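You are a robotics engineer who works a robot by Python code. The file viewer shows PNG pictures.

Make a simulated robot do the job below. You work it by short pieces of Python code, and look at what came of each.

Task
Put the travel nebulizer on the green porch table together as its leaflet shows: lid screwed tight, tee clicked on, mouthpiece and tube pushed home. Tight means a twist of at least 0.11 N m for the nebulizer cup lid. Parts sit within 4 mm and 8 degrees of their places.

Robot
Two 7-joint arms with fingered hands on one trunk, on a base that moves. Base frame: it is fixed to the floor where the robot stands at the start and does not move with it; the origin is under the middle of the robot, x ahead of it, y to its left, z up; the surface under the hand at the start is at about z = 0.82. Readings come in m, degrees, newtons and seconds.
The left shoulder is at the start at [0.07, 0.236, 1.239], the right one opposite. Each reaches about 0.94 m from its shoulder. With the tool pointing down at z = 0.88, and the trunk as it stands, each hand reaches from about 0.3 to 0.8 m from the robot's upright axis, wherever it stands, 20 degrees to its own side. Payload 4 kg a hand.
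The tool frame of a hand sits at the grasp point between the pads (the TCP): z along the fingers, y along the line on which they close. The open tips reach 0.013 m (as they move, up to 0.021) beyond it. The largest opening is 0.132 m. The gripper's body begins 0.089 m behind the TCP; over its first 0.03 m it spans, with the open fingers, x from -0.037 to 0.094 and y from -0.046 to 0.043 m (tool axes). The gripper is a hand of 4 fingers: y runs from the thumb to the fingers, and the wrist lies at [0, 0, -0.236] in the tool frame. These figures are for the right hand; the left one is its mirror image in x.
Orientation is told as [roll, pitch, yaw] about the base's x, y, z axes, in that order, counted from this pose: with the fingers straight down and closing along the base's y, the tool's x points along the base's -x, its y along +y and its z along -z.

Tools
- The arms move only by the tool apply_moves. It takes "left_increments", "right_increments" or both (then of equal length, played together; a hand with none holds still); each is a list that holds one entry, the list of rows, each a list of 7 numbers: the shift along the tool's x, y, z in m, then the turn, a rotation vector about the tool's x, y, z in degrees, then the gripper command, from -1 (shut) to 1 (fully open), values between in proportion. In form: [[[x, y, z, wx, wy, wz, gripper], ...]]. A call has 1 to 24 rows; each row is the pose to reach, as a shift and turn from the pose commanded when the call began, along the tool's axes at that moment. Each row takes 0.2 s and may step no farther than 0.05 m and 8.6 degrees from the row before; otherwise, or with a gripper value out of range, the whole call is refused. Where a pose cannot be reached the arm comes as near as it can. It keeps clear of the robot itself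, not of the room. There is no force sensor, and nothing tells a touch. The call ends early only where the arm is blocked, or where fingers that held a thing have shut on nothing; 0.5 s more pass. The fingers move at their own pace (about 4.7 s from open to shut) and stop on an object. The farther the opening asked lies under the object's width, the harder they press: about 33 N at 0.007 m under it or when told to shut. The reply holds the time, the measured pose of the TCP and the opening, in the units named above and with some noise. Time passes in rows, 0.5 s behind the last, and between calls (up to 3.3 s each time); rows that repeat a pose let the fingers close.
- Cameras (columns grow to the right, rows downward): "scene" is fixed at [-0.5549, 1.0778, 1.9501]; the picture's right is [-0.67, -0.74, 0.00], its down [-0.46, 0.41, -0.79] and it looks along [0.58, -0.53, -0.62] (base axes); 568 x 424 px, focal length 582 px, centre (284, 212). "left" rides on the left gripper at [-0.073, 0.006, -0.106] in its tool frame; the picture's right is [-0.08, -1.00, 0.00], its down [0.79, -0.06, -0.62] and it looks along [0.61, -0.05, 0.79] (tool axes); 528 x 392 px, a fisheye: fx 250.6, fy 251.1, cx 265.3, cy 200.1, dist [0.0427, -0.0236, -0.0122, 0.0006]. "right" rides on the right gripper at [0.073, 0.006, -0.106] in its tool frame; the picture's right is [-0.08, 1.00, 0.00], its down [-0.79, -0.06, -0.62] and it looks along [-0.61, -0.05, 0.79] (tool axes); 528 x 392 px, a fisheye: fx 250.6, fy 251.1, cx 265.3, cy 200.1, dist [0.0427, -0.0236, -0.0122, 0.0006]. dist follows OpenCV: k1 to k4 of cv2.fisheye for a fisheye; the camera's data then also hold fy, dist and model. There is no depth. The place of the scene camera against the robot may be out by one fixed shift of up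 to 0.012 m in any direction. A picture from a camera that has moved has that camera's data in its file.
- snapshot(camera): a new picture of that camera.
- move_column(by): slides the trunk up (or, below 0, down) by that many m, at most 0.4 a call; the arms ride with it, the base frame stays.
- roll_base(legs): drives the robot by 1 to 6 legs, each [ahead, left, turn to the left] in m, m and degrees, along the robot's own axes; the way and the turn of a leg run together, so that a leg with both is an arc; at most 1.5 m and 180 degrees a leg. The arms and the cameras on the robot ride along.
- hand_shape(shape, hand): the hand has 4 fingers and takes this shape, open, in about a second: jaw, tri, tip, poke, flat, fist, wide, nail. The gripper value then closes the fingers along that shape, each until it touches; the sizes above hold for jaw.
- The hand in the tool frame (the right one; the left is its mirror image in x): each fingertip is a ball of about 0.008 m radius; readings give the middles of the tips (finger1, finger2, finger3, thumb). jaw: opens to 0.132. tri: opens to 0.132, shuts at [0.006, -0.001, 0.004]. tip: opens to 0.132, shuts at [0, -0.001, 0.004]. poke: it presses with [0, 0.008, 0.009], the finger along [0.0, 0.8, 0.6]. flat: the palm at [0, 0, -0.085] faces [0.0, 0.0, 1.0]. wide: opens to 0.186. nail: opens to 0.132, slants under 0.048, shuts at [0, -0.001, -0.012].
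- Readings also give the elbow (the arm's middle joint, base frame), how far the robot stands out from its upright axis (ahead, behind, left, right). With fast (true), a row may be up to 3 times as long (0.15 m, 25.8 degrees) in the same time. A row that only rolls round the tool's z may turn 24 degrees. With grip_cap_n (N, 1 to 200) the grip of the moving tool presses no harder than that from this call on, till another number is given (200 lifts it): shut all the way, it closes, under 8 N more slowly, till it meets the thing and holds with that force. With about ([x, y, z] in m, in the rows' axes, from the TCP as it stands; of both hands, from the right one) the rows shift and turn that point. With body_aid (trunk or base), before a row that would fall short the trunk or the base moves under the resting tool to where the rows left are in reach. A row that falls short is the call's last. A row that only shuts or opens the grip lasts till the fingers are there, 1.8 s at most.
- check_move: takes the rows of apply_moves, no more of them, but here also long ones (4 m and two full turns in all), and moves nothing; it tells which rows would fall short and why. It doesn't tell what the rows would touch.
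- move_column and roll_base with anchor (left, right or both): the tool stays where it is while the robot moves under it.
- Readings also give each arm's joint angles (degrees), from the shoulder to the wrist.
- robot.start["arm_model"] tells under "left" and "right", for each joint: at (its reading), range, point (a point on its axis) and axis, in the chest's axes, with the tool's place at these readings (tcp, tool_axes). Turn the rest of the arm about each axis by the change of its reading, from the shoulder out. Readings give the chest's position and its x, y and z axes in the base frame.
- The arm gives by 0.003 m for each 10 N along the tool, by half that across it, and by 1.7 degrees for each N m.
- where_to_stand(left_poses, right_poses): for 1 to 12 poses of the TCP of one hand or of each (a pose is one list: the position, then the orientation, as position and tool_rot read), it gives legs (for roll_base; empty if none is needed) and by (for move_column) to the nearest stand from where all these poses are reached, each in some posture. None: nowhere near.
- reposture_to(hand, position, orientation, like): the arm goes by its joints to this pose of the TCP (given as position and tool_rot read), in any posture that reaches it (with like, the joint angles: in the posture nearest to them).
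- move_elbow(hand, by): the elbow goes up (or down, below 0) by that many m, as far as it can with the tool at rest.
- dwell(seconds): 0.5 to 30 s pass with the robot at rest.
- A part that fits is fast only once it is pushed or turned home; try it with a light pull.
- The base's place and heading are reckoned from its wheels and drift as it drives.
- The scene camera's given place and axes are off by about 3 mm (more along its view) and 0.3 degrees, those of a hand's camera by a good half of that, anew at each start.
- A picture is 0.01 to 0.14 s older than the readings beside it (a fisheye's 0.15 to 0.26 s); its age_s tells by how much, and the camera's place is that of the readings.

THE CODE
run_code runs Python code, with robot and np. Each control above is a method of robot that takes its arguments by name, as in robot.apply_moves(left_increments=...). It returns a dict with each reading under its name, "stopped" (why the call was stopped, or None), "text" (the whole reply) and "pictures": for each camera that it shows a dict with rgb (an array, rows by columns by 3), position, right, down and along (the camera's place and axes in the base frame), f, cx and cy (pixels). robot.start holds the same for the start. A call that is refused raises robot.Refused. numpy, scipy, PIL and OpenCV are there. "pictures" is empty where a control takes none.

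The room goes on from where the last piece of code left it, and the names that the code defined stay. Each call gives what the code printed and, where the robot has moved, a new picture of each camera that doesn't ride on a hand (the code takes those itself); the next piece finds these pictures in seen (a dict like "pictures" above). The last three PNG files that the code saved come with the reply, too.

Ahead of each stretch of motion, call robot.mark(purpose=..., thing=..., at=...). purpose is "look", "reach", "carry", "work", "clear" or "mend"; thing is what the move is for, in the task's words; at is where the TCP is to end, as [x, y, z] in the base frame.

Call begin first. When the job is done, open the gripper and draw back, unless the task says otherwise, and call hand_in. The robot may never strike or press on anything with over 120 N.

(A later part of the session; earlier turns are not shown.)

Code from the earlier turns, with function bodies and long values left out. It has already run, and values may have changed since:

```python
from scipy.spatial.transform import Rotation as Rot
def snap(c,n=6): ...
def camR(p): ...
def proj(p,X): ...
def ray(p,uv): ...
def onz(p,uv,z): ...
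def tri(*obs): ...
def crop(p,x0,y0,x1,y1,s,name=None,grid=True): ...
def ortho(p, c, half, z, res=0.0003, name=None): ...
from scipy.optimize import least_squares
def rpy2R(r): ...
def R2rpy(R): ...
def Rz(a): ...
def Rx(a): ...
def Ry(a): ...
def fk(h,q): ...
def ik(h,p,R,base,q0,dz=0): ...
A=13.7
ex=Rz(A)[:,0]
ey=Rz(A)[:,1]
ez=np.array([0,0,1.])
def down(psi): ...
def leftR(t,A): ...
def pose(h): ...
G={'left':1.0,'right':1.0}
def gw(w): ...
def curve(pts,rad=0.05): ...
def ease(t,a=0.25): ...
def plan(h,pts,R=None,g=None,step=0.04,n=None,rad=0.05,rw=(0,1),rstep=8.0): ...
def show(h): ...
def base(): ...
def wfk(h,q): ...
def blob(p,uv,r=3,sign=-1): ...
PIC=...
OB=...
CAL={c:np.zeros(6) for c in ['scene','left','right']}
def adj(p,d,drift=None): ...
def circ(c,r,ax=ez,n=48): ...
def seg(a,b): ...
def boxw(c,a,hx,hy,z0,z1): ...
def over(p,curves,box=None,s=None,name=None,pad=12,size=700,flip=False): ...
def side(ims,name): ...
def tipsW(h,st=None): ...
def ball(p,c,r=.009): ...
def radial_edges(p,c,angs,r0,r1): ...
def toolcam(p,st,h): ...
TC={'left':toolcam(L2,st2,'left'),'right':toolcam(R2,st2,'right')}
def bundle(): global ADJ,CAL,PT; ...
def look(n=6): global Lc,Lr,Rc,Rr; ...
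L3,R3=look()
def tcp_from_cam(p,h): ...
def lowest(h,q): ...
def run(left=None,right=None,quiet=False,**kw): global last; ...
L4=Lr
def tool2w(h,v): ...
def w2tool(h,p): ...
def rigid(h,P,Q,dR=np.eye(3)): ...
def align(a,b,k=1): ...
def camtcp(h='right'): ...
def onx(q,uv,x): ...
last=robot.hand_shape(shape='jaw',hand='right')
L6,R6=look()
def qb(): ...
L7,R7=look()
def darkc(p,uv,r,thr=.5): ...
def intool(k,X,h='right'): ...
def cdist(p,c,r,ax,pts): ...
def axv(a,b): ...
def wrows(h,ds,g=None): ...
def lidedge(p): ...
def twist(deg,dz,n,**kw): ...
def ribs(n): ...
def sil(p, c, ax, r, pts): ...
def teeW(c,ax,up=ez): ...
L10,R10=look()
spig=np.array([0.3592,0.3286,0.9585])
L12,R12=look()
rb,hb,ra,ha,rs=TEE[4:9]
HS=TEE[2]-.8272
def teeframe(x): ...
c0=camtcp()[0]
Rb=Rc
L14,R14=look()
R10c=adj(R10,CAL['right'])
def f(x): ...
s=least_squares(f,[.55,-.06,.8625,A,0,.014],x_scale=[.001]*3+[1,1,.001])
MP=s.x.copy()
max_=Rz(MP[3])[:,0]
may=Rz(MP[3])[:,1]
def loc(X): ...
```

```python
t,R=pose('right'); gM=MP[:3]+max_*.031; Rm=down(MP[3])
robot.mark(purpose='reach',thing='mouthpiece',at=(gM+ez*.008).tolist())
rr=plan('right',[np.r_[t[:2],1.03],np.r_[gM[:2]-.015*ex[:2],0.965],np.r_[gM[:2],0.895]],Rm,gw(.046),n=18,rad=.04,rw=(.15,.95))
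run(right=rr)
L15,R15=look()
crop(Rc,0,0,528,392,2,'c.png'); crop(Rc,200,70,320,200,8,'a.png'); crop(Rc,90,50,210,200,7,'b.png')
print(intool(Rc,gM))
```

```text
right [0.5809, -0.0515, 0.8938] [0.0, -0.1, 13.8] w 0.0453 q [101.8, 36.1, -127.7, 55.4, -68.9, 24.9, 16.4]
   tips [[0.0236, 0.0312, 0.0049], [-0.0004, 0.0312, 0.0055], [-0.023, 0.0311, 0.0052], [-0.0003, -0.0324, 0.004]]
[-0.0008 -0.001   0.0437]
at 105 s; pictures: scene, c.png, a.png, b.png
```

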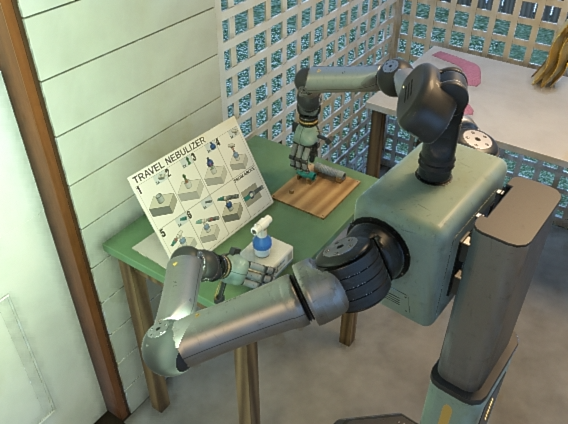

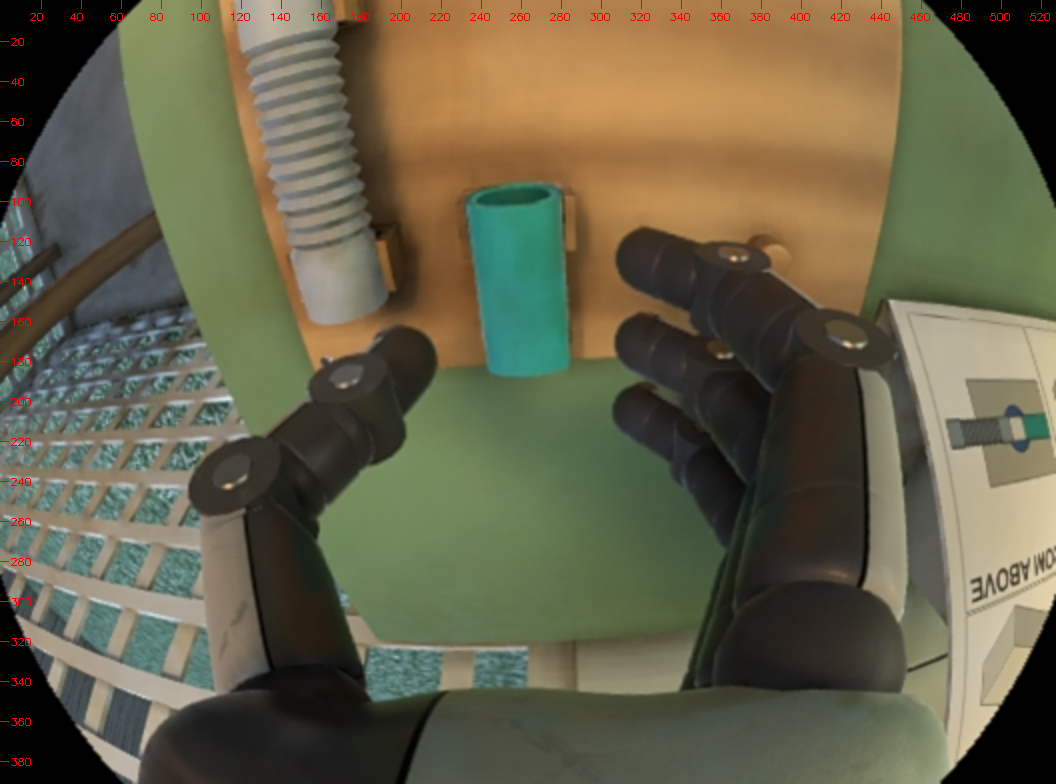

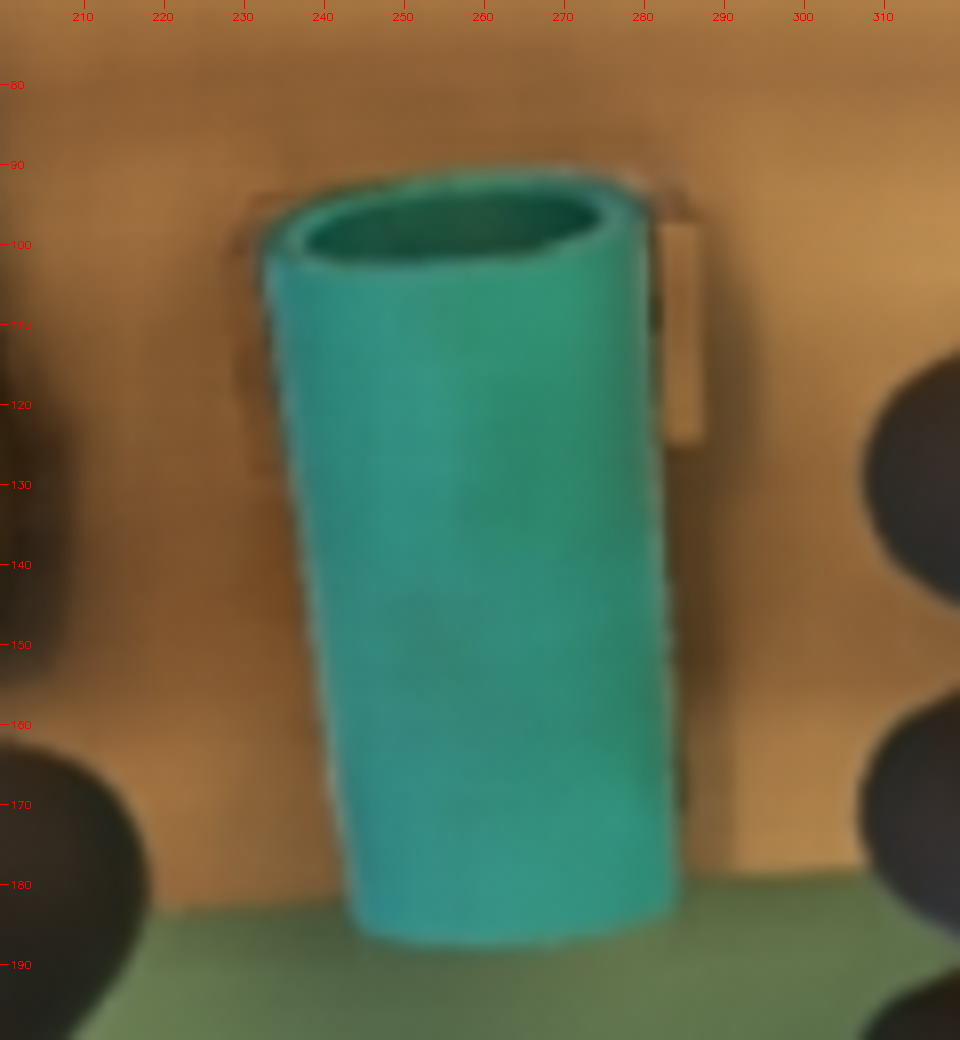

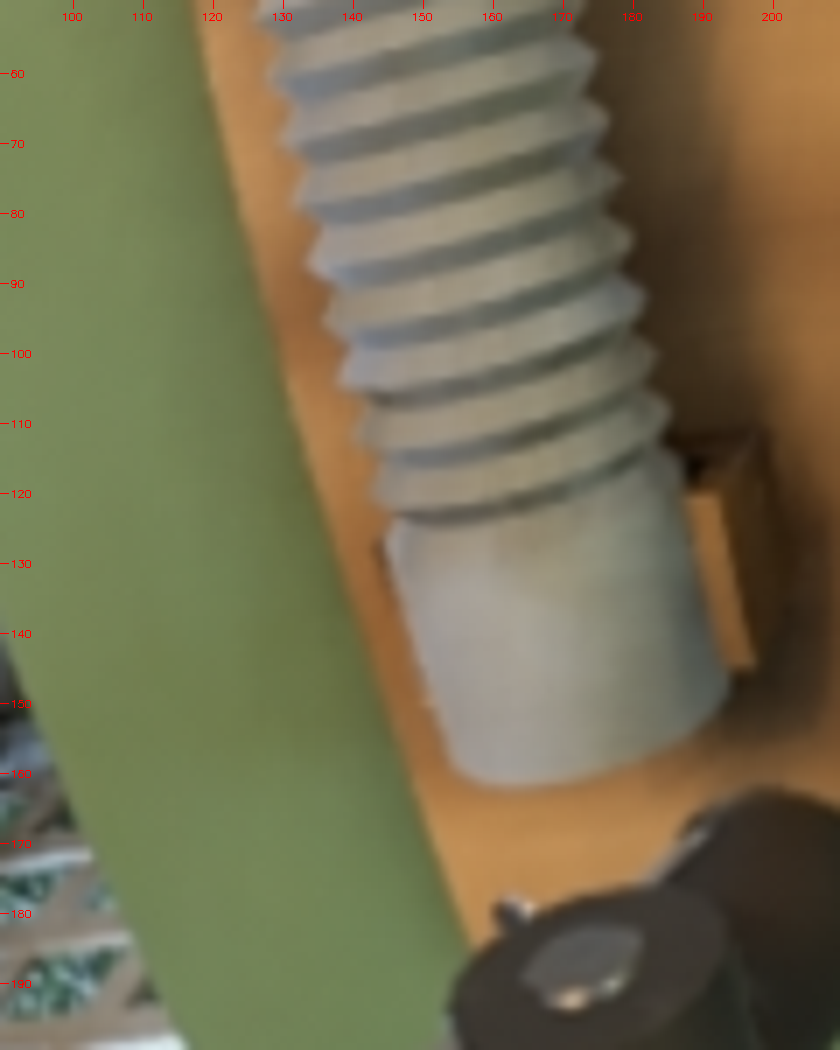

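```python
PIC['R15']=(R15,'right',1); PIC['R10']=(R10,'right',1)
OB['screw_tee']['R10']=blob(R10,(222,181),4); OB['leafR']['R15']=(443.7,148.5)
OB['mpface']={'R15':(256.2,97.6),'R7':(140.3,117.8),'R6':(183.8,92),'R3':(142.3,199.3),'R2':(166.6,166.3)}
OB['wallL_far']={'R15':(287.3,124.8),'R10':(267,27)}
OB['wallR_far']={'R15':(231,129),'R7':(108,73.5),'R6':(161.5,62.3)}
OB['tw_far']={'R15':(197.8,145),'R7':(98.7,20),'R6':(156.3,26.3),'R2':(138,193.5)}
OB['tw_near']={'R15':(191.8,119.7),'R7':(133.2,21),'R6':(181.2,29.2),'R3':(106,208.5),'R2':(131.7,176.5)}
qb()
for k in ['mpface','wallL_far','wallR_far','tw_far','tw_near']: print(k,loc(PT[k]))
print(intool('R15',PT['mpface']))
W=[circ(PT['mpface']+max_*d,.0143,max_) for d in (0,.024)]+[PT['mpface']+max_*.062+np.outer(np.cos(np.linspace(0,6.29,40)),may*.014)+np.outer(np.sin(np.linspace(0,6.29,40)),ez*.008)]
side([over(ADJ[k],W,size=560,pad=10) for k in ['R15','R7','L2']],'a.png')
```

```text
cal {'scene': array([-0.0051, -0.0013,  0.    , -0.0006,  0.004 , -0.0035]), 'left': array([ 0.0016, -0.0008, -0.0022, -0.0014, -0.0004,  0.0034]), 'right': array([ 0.0015,  0.0021,  0.0035, -0.0044,  0.0021, -0.0018])} drift [-0.0032  0.0042 -0.0028] r -6.720324100004788e-05 rms 0.8365629802880713
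screw_tee [0.5857 0.0881 0.8273] {}
screw_tube [ 0.4596 -0.1733  0.8277] {}
screw_nl [0.4068 0.0448 0.8278] {}
screw_far [ 0.6385 -0.1301  0.8276] {}
lidtop [ 0.4897 -0.0582  0.8792] {}
baftop [0.503  0.0226 0.8775] {}
cuptop [0.326  0.4075 0.917 ] {}
jet [0.3263 0.4075 0.905 ] {}
teeL [0.5525 0.0671 0.8627] {'L2': (0.7, 0.3)}
leafR [0.5644 0.1083 0.8236] {}
leafL [0.488  0.5224 0.8225] {'L0': (-0.5, -0.9)}
jet2 [0.3582 0.3292 0.9054] {}
cup2 [0.3576 0.3302 0.917 ] {}
bafbase [0.3583 0.3299 0.9454] {}
mpface [ 0.5525 -0.0613  0.8499] {}
wallL_far [ 0.5667 -0.0395  0.8491] {}
wallR_far [ 0.5754 -0.074   0.8484] {}
tw_far [ 0.5897 -0.0955  0.8485] {'R2': (0.3, -0.7)}
tw_near [ 0.5722 -0.0999  0.8476] {'R3': (0.1, 0.8), 'R2': (0.7, 1.2)}

mpface [ 0.0005 -0.0004  0.0007]
wallL_far [ 0.0195  0.0175 -0.0001]
wallR_far [ 0.0198 -0.0181 -0.0008]
tw_far [ 0.0285 -0.0424 -0.0006]
tw_near [ 0.0105 -0.0425 -0.0015]
[ 0.0299 -0.0017  0.0429]
at 105 s; pictures: a.png
```

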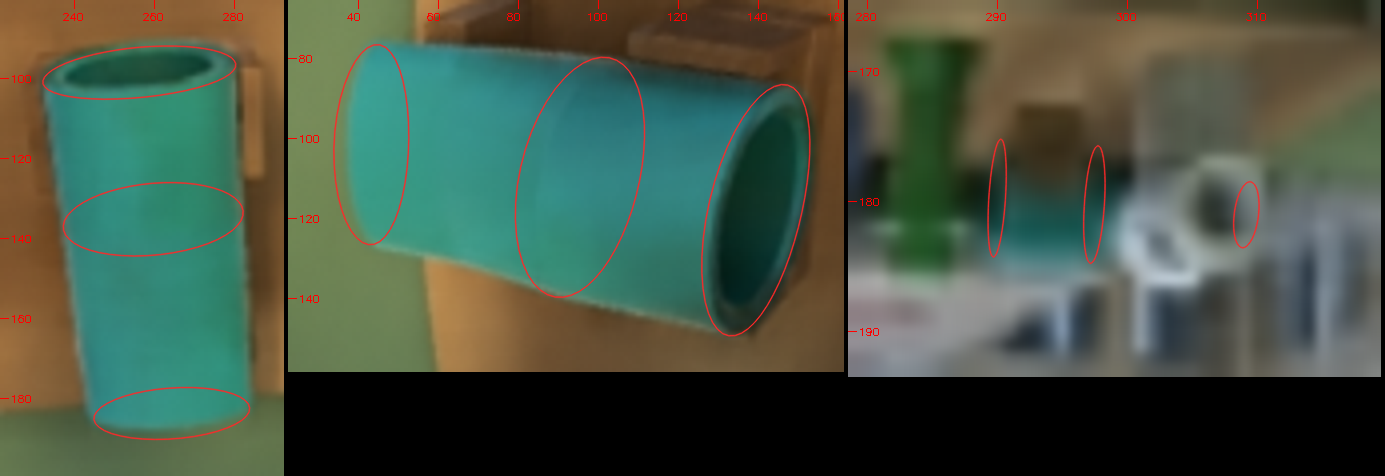

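```python
d=np.array([-.0013,-.0007,.038])
rr=[[*map(float,d*[min(1,2*u),min(1,2*u),u]),0,0,0,gw(.043)] for u in [.15,.42,.7,.92,1]]+[[*map(float,d),0,0,0,gw(.021)]]
run(right=rr,grip_cap_n=16)
look(); Ra=Rc
crop(Rc,150,70,370,260,5,'a.png')
```

```text
right [0.5821, -0.051, 0.8563] [0.1, -0.1, 13.8] w 0.0267 q [97.1, 34.9, -127.4, 52.1, -65.7, 24.5, 16.4]
   tips [[0.0228, 0.0221, 0.006], [0.0003, 0.0195, 0.0049], [-0.0232, 0.0197, 0.0056], [0.0002, -0.0207, 0.0029]]
at 108 s; pictures: scene, a.png
```

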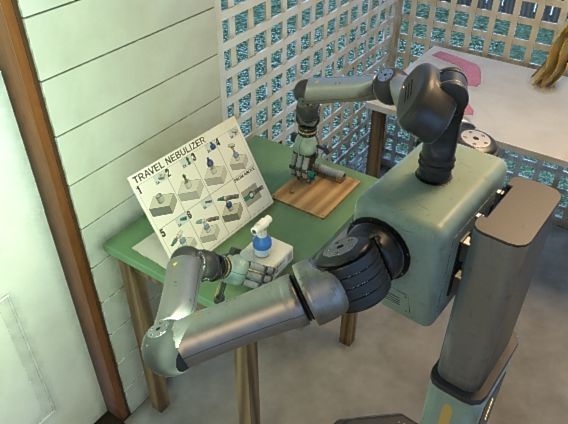

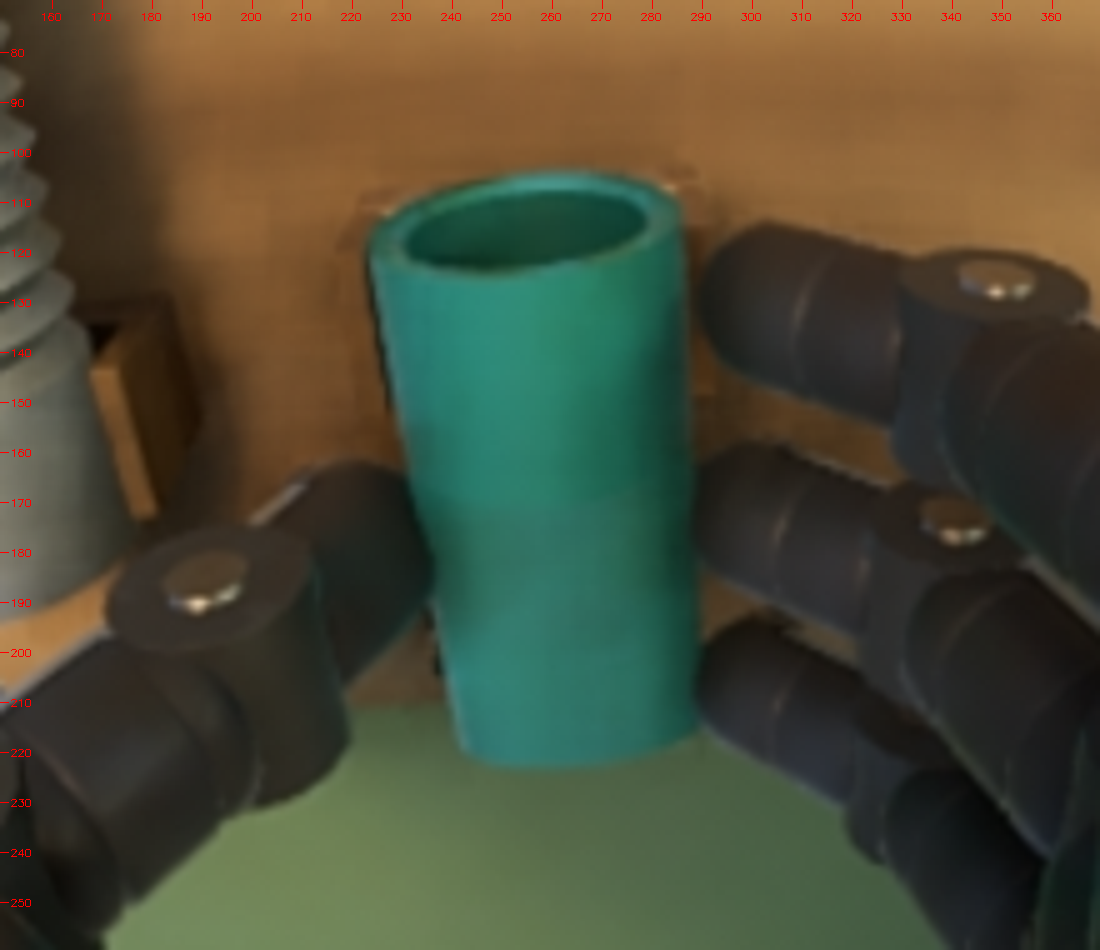

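```python
S16=adj(snap('scene',10),CAL['scene']); R12c=adj(R12,CAL['right']); R14c=adj(R14,CAL['right']); L4c=adj(L4,CAL['left'])
side([crop(R12,235,235,315,345,7),crop(R14,225,215,325,345,6)],'a.png')
side([crop(S16,195,205,295,305,8),crop(L4,240,165,315,265,8)],'b.png')
side([crop(ADJ['R5'],300,0,460,80,6),crop(Lc,235,215,325,330,7)],'c.png')
```

```text
at 108 s; pictures: a.png, b.png, c.png
```

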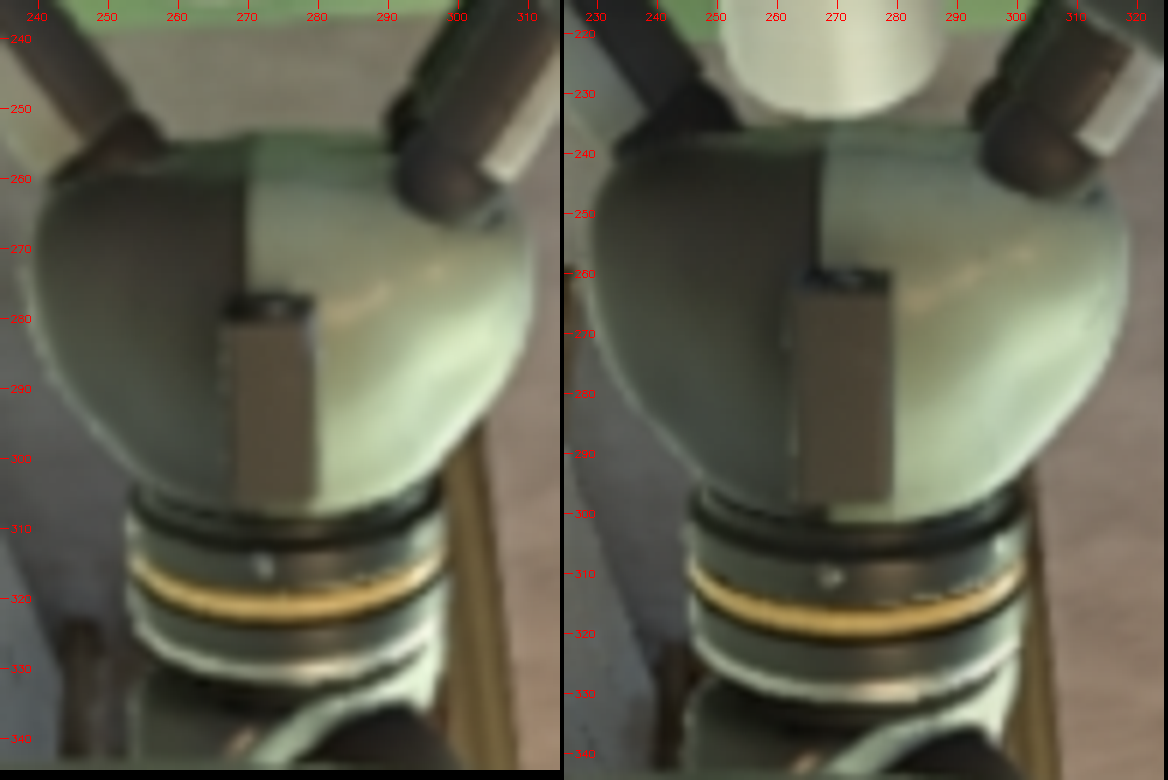

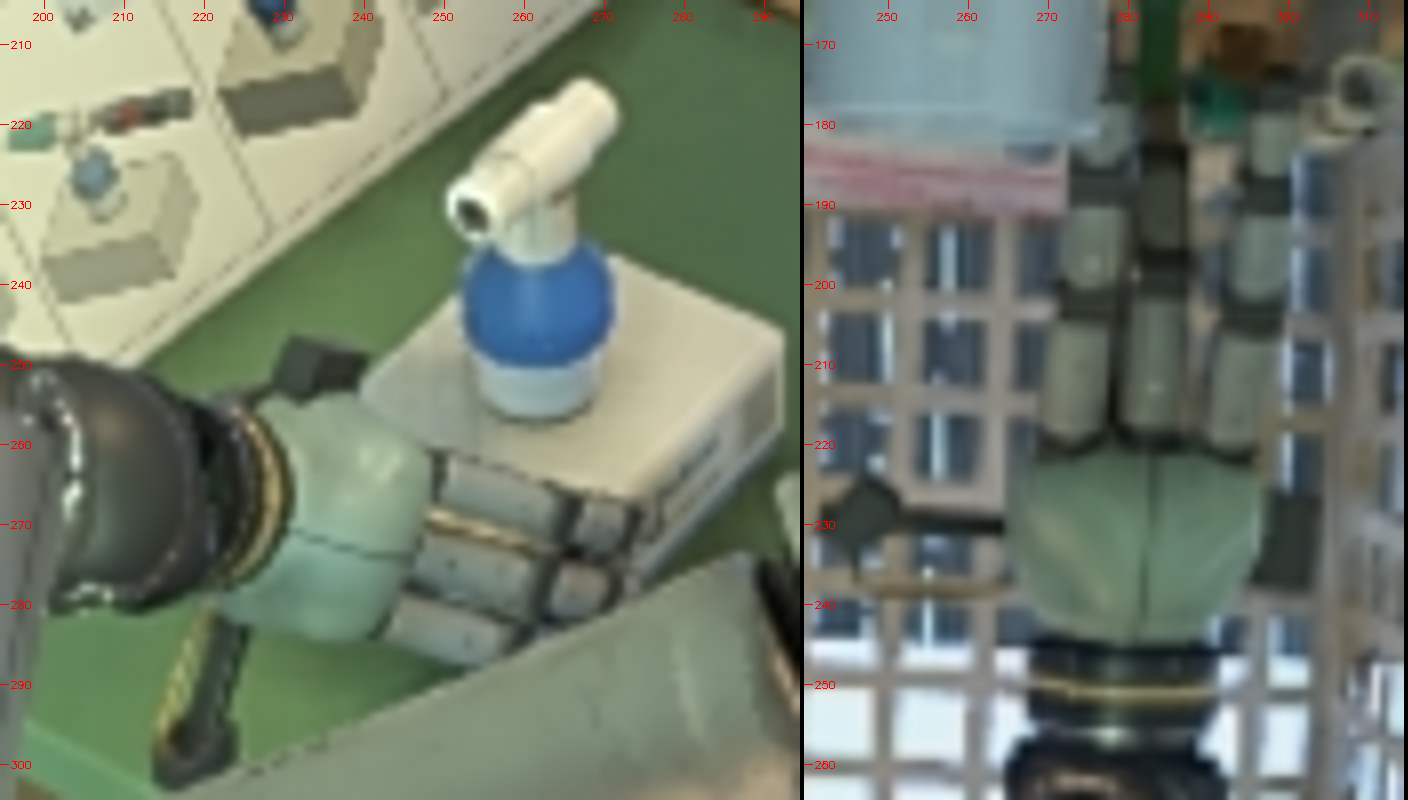

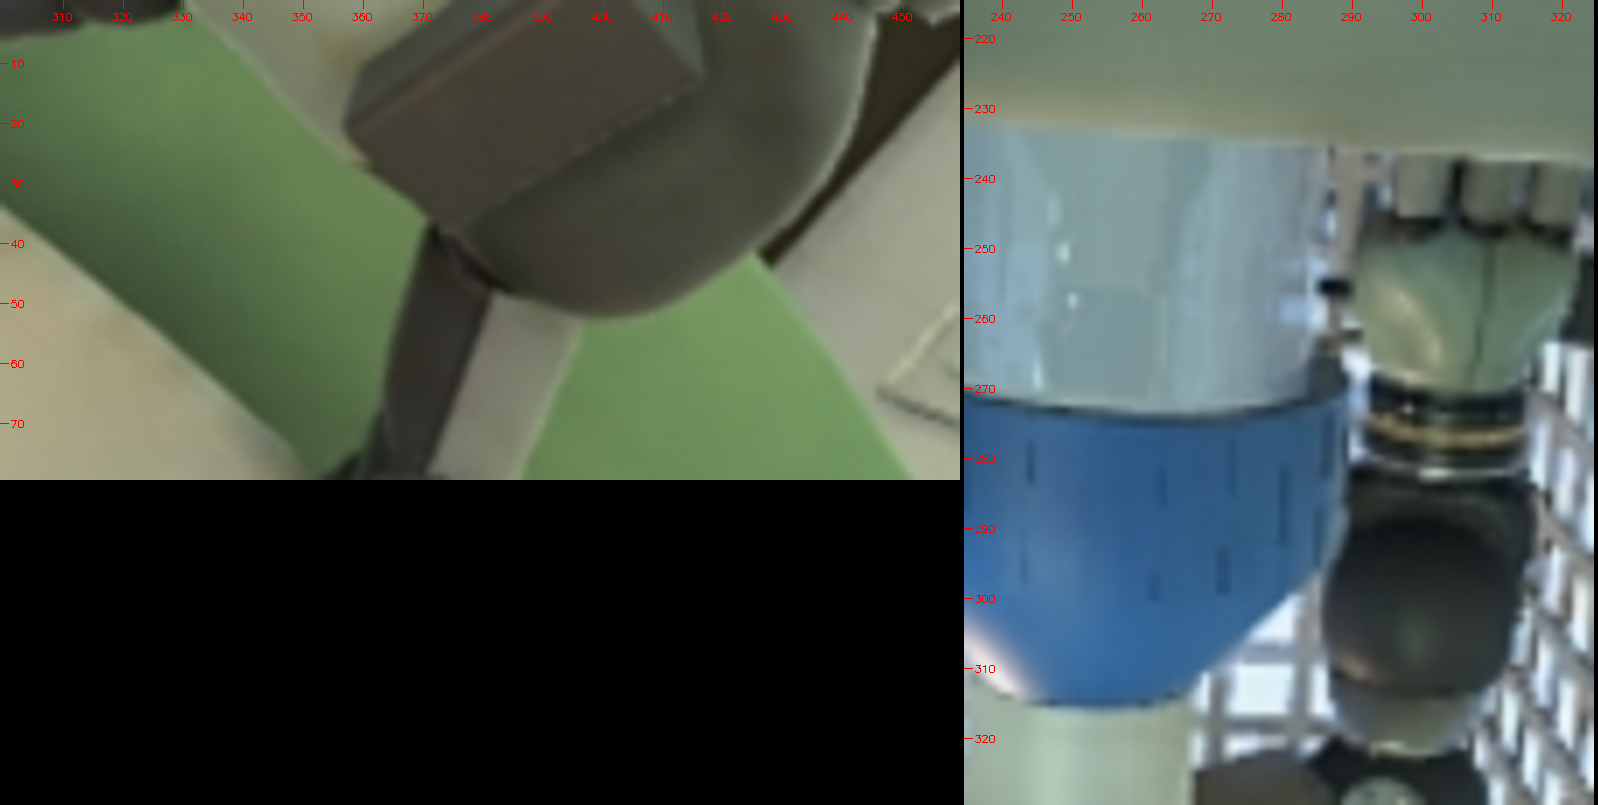

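```python
TPc=np.array([0.3592,0.3298,0.976])
def tl(X): return np.round([(X-TPc)@ex,(X-TPc)@ey,X[2]],4)
for o in [[(R12c,(273.3,280.2)),(R14c,(271.2,263.2)),(ADJ['R5'],(365.4,30))],[(R12c,(267.8,305.8)),(R14c,(263,298.3)),(ADJ['R5'],(416.5,12.5))]]:
    X,e=tri(*o); print(tl(X),e,w2tool('left',X),proj(S16,X))
print(tl(pose('left')[0]),[tl(t) for t in tipsW('left')])
```

```text
[0.0018 0.093  0.9632] [array([-0.5,  0.5]), array([ 0.2, -0.4]), array([-0.6, -0.4])] [ 0.0556 -0.0005 -0.1044] [239.2261 248.6806]
[0.0094 0.1164 0.9817] [array([-0.3,  0.7]), array([ 0.6, -1. ]), array([0.3, 0.1])] [ 0.0549 -0.0074 -0.1344] [230.7879 247.1492]
[-0.0012  0.0488  0.8535] [array([-0.0622,  0.059 ,  0.832 ]), array([-0.0657,  0.0448,  0.8509]), array([-0.0614,  0.0294,  0.868 ]), array([0.0608, 0.0444, 0.8494])]
at 108 s; pictures: none, as the robot has not moved
```

```python
t,R=pose('right'); tgt=TPc+ey*(.034+.010+.031); tgt[2]=1.014
rr=wrows('right',[ez*.003,ez*.009,ez*.02])
f_,Ln=curve([t+ez*.02,np.r_[t[:2],1.04],np.r_[tgt[:2],1.05],tgt],.07); rv=Rot.from_matrix(R.T@down(90+14)).as_rotvec(degrees=True); n=20
for i in range(n):
    u=(i+1)/n; s_=(ease(.1+.9*u)-ease(.1))/(1-ease(.1))
    rr.append([*map(float,R.T@(f_(s_)-t)),*map(float,rv*ease(u/.9,.15)),G['right'] if i<2 else -1])
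gL2=pose('left')[0]+ey*.003; gL2[2]=0.8556
l2=plan('left',[gL2],leftR(35,14),gw(.125),n=4)
ll=[[0,0,0,0,0,0,gw(.125)]]*4+l2+[l2[-1][:6]+[-1]]*(len(rr)-8)
robot.mark(purpose='carry',thing='mouthpiece',at=[tgt[0],tgt[1],0.981])
c=robot.check_move(left_increments=[ll],right_increments=[rr])['text']; print(c); assert 'every row' in c
run(left=ll,right=rr)
L17,R17=look(); S17=adj(snap('scene',10),CAL['scene'])
crop(Rc,170,0,350,260,4,'a.png'); crop(Lc,0,0,528,392,2,'b.png'); crop(S17,195,195,295,305,8,'c.png')
```

```text
every row is in reach
left fingertips at the last pose, as now bent (base frame): [[0.287, 0.371, 0.834], [0.286, 0.358, 0.853], [0.293, 0.346, 0.871], [0.408, 0.391, 0.856]]
right fingertips at the last pose, as now bent (base frame): [[0.327, 0.373, 1.01], [0.324, 0.396, 1.01], [0.318, 0.418, 1.01], [0.364, 0.406, 1.012]]
left [0.3494, 0.3784, 0.8574] [-0.4, 55.2, 104.3] w 0.117 q [54.7, 52.0, -78.1, 105.7, -36.2, 11.2, -41.6]
   tips [[-0.0228, 0.0631, 0.0076], [-0.0002, 0.0657, 0.0063], [0.0226, 0.0631, 0.0072], [0.0001, -0.0586, 0.0057]]
right [0.3421, 0.4004, 1.0147] [-0.1, -0.1, 103.6] w 0.0257 q [120.8, -0.7, -113.1, 92.3, -65.0, 29.6, -0.9]
   tips [[0.0222, 0.0201, 0.0045], [0.0003, 0.0195, 0.0049], [-0.0232, 0.0197, 0.0056], [0.0002, -0.0207, 0.0029]]
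at 113 s; pictures: scene, a.png, b.png, c.png
```

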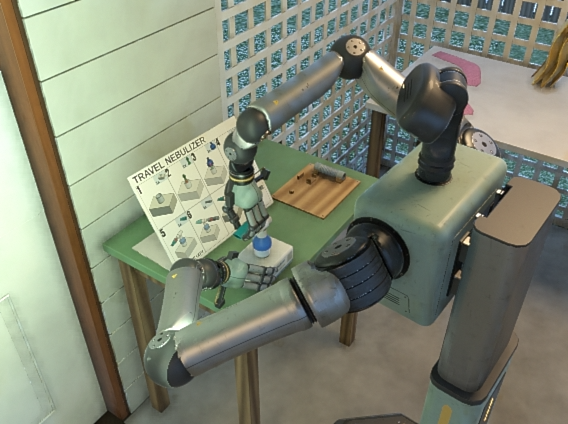

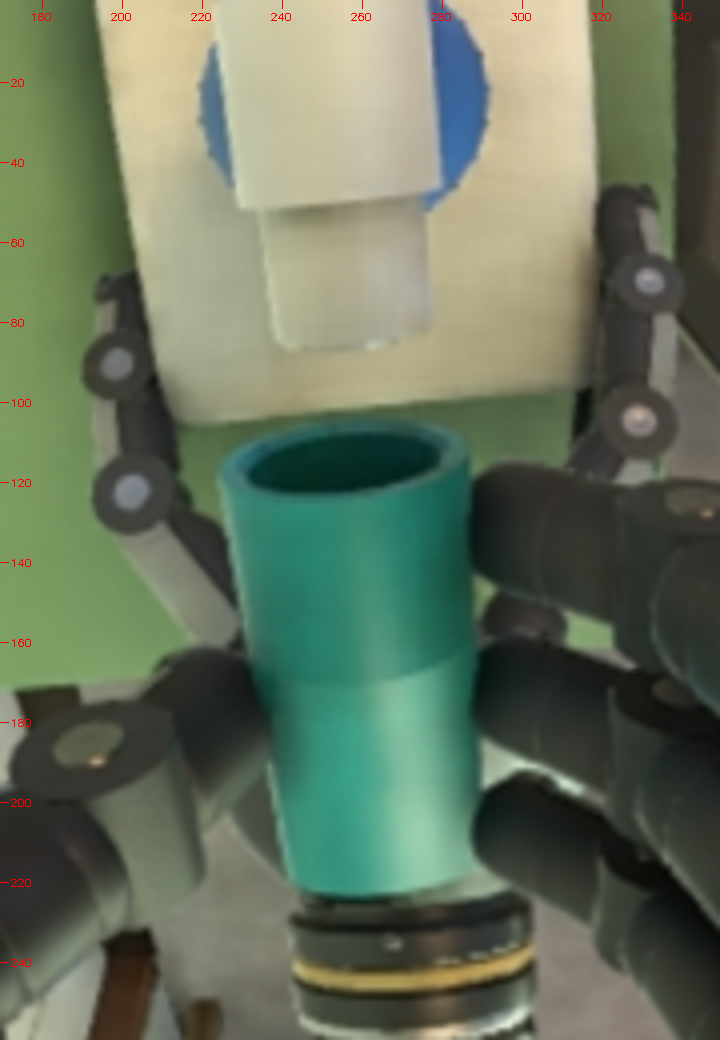

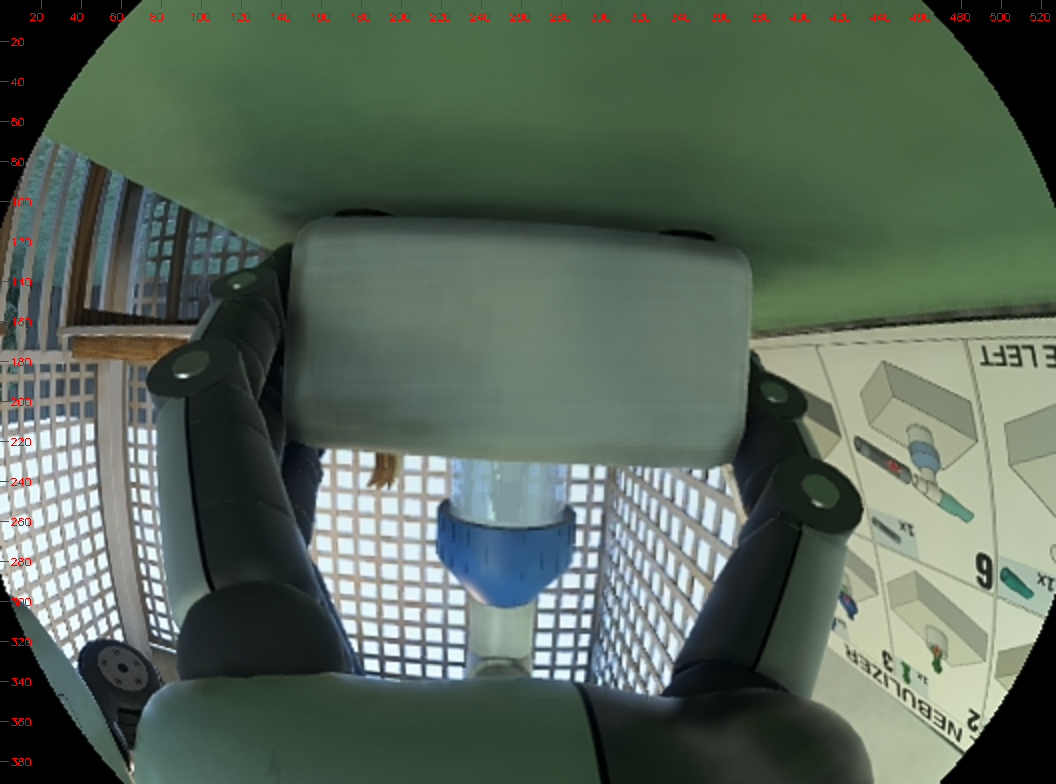

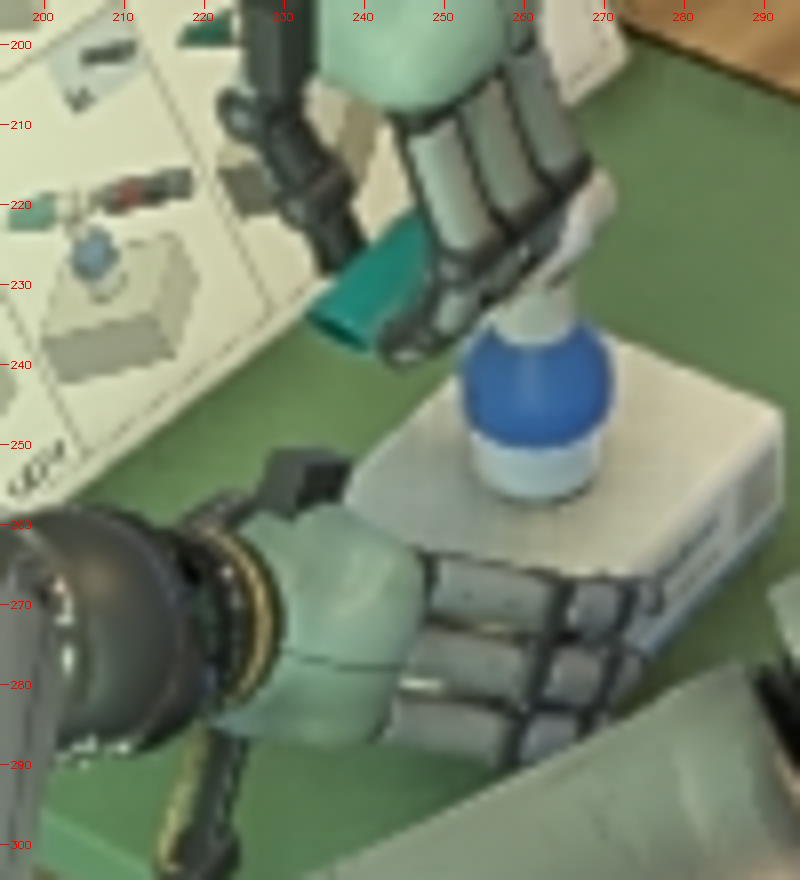

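```python
e=onz(Rc,(257.8,86),.976); sh=onz(Rc,(254.7,49.3),.976); print(intool(Rc,e),intool(Rc,sh),tl(e),tl(sh))
q=adj(TC['right'],CAL['right']); face=onz(q,(255.5,114.3),.0055); print('face',face)
print('block',tl(tool2w('left',[.0556,0,-.1044])),tl(tool2w('left',[.055,0,-.1344])))
v=intool(Rc,e); gap=v[0]-face[0]; print('gap',gap); assert .004<gap<.02
zn=(camtcp()[0][2]+last['right_position'][2])/2
t,R=pose('right'); d=R@np.array([gap-.007,v[1]-face[1],0]); d[2]=.9813-zn; print(d)
run(right=plan('right',[t+d],down(104),n=5),grip_cap_n=28)
L18,R18=look(); S18=adj(snap('scene',10),CAL['scene']); print(camtcp()[0])
crop(Rc,200,20,310,180,7,'a.png'); crop(S18,215,205,285,275,12,'c.png')
```

```text
[0.0383 0.0001 0.0375] [0.0592 0.0003 0.0374] [-0.0011  0.0337  0.976 ] [-0.0012  0.0129  0.976 ]
face [ 0.0322 -0.0006  0.0055]
block [0.0007 0.1035 0.9626] [0.0002 0.1285 0.9793]
gap 0.006090855428303267
[-0.0009  0.0007 -0.0329]
right [0.3419, 0.4016, 0.9828] [0.0, -0.2, 104.2] w 0.0255 q [117.6, -1.4, -114.5, 92.4, -63.5, 26.3, -0.7]
   tips [[0.0222, 0.0201, 0.0045], [0.0006, 0.019, 0.0055], [-0.023, 0.0195, 0.0037], [0.0001, -0.0197, 0.0037]]
[0.3411 0.4007 0.9812]
at 115 s; pictures: scene, a.png, c.png
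```

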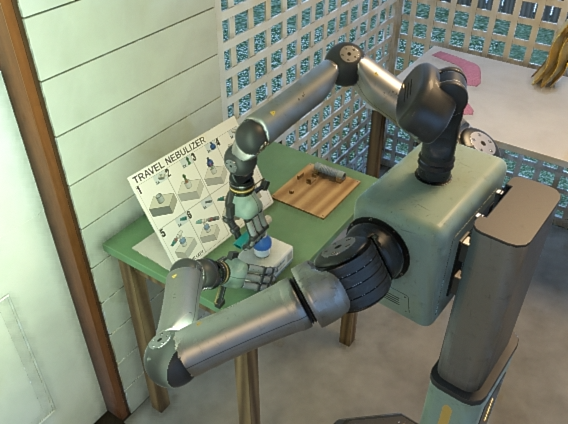

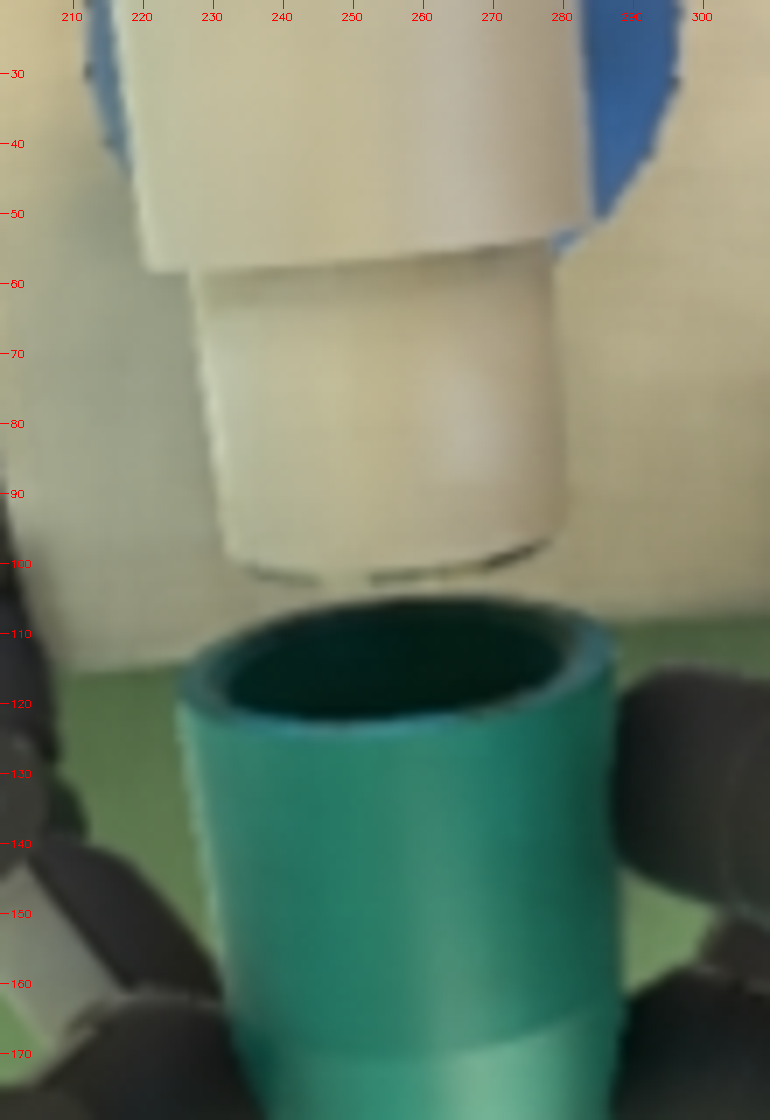

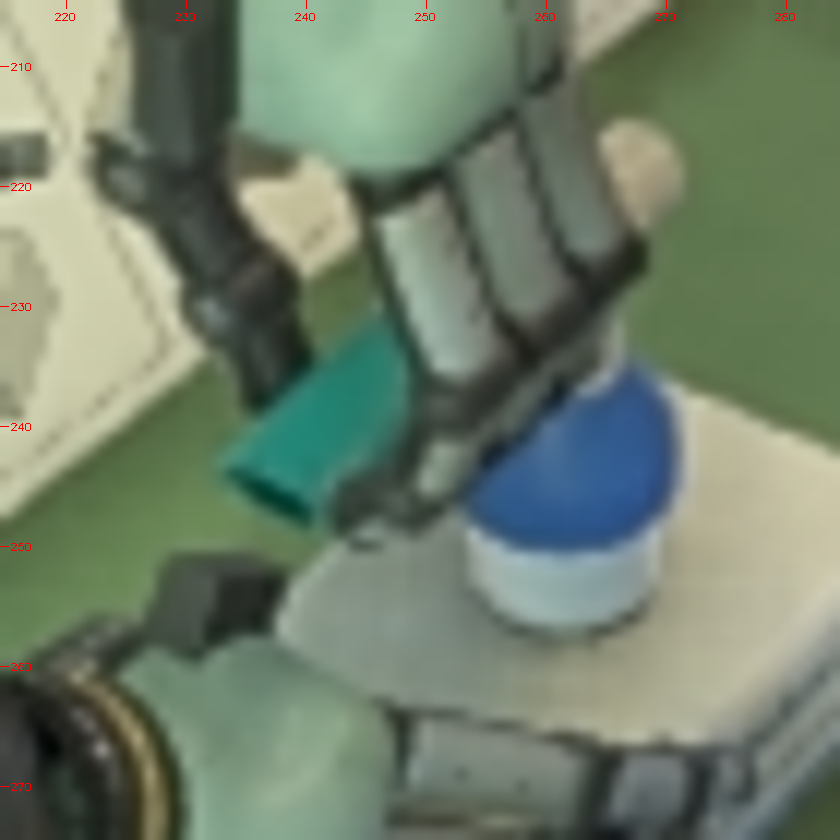

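```python
def axis_from(q,uvl,uvr,r):
    # axis along tool x: find y,z
    s=least_squares(lambda x:sil(q,np.r_[0,x],np.array([1.,0,0]),r,[uvl,uvr]),[0,.005],x_scale=.001); return s.x
print('tee body',axis_from(q,(216.8,30),(283,30),.0135),axis_from(q,(219.8,55),(284.3,49),.0135))
print('tee arm',axis_from(q,(227.2,65),(279,62),.011),axis_from(q,(230.7,94),(280.3,90),.011))
print('mouth',axis_from(q,(225.2,122),(287.3,115),.0141),axis_from(q,(230.5,155),(288.8,155),.0141))
print('tee held',axis_from(q,(233.8,120),(281.3,120),.011),axis_from(q,(233,156),(288.2,153),.0135))
print(onz(q,(255.5,99.5),.005),onz(q,(252,55.3),.005),onz(q,(256,114.3),.005))
```

```text
tee body [0.0004 0.0076] [0.0004 0.0069]
tee arm [0.0004 0.0072] [0.0003 0.0071]
mouth [-0.0003  0.0044] [-0.0003  0.0039]
tee held [0.0001 0.0072] [0.0001 0.0046]
[0.0394 0.0001 0.005 ] [0.0591 0.0004 0.005 ] [ 0.0324 -0.0003  0.005 ]
at 115 s; pictures: none, as the robot has not moved
```

```python
robot.mark(purpose='work',thing='mouthpiece',at=tool2w('right',[.027,0,.001]).tolist())
def avgpos(h='right'): return (camtcp(h)[0]+np.array(last[h+'_position']))/2
p0=avgpos(); Rr0=pose('right')[1]; La=Lc
run(right=[[x,.0006,.0013,0,0,0,-1] for x in [.002,.005,.008,.011,.015,.019,.023,.0265]])
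print('moved',Rr0.T@(avgpos()-p0)); show('left')
look()
side([crop(Rc,190,20,320,230,5),crop(Lc,130,90,400,345,3)],'a.png')
```

```text
right [0.3484, 0.376, 0.9814] [-0.1, -0.2, 104.1] w 0.025 q [118.6, 2.3, -116.2, 96.1, -62.0, 25.6, -1.1]
   tips [[0.0222, 0.0201, 0.0045], [0.0002, 0.0204, 0.0053], [-0.023, 0.0195, 0.0037], [0.0001, -0.0197, 0.0037]]
moved [0.0266 0.0004 0.0006]
left [0.3492, 0.3784, 0.8575] [-0.4, 55.3, 104.2] w 0.1169 q [54.7, 51.9, -78.1, 105.6, -36.2, 11.4, -41.7]
   tips [[-0.0224, 0.0627, 0.0071], [0.0003, 0.0675, 0.0056], [0.0228, 0.0631, 0.0082], [0.0001, -0.0586, 0.0057]]
at 117 s; pictures: scene, a.png
```

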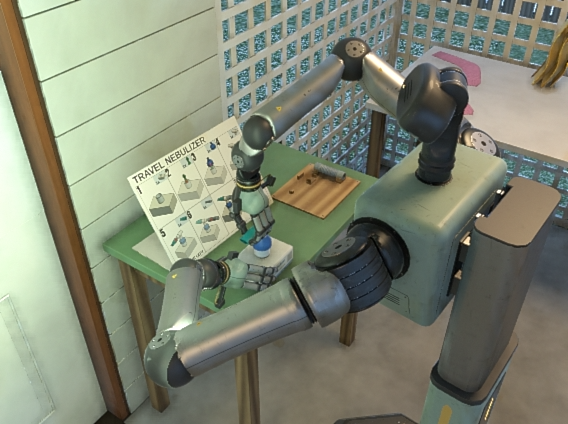

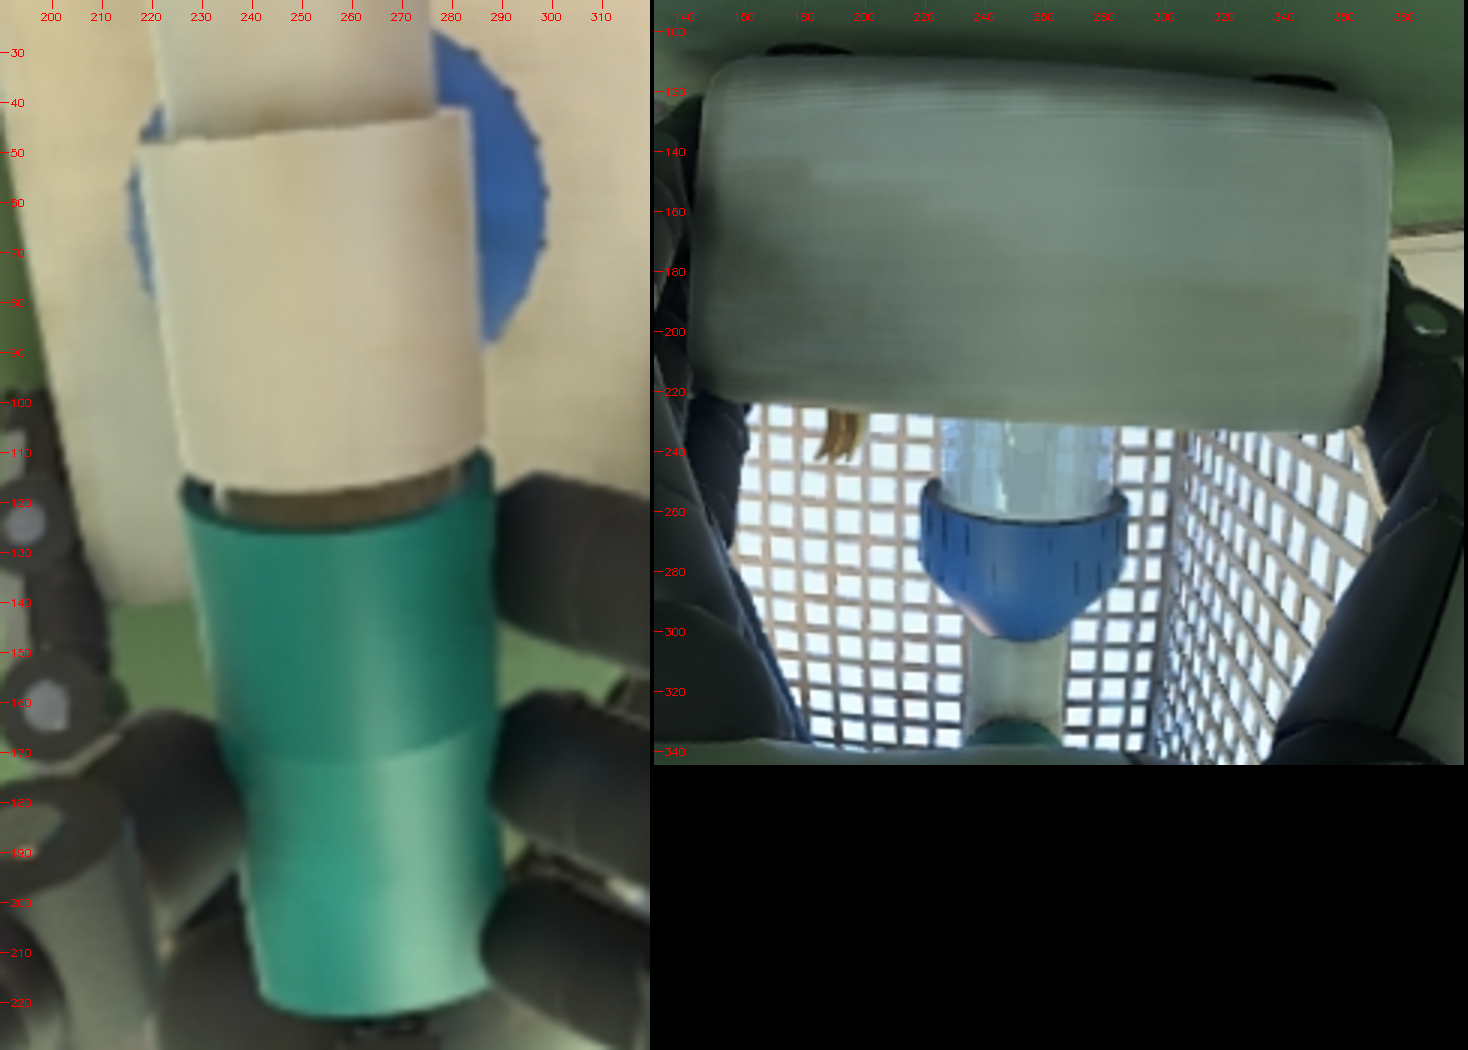

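```python
La=Lc; Ra=Rc; p0=avgpos()
run(right=[[x,0,0,0,0,0,-1] for x in [.0015,.003,.0045]])
print('moved',Rr0.T@(avgpos()-p0)); show('left')
look()
side([crop(Rc,190,20,320,230,5),crop(Lc,130,90,400,345,3)],'a.png')
```

```text
right [0.3473, 0.3745, 0.9817] [-0.2, -0.3, 104.3] w 0.0247 q [118.6, 2.8, -116.1, 96.7, -61.8, 25.3, -1.2]
   tips [[0.0222, 0.0201, 0.0045], [0.0002, 0.0204, 0.0053], [-0.023, 0.0195, 0.0037], [0.0001, -0.0197, 0.0037]]
moved [ 0.0008  0.0005 -0.0001]
left [0.3492, 0.3784, 0.8575] [-0.4, 55.3, 104.2] w 0.1169 q [54.7, 51.8, -78.2, 105.6, -36.2, 11.3, -41.6]
   tips [[-0.0224, 0.0627, 0.0071], [-0.0002, 0.0655, 0.006], [0.0228, 0.0631, 0.0082], [0.0001, -0.0586, 0.0057]]
at 117 s; pictures: scene, a.png
```

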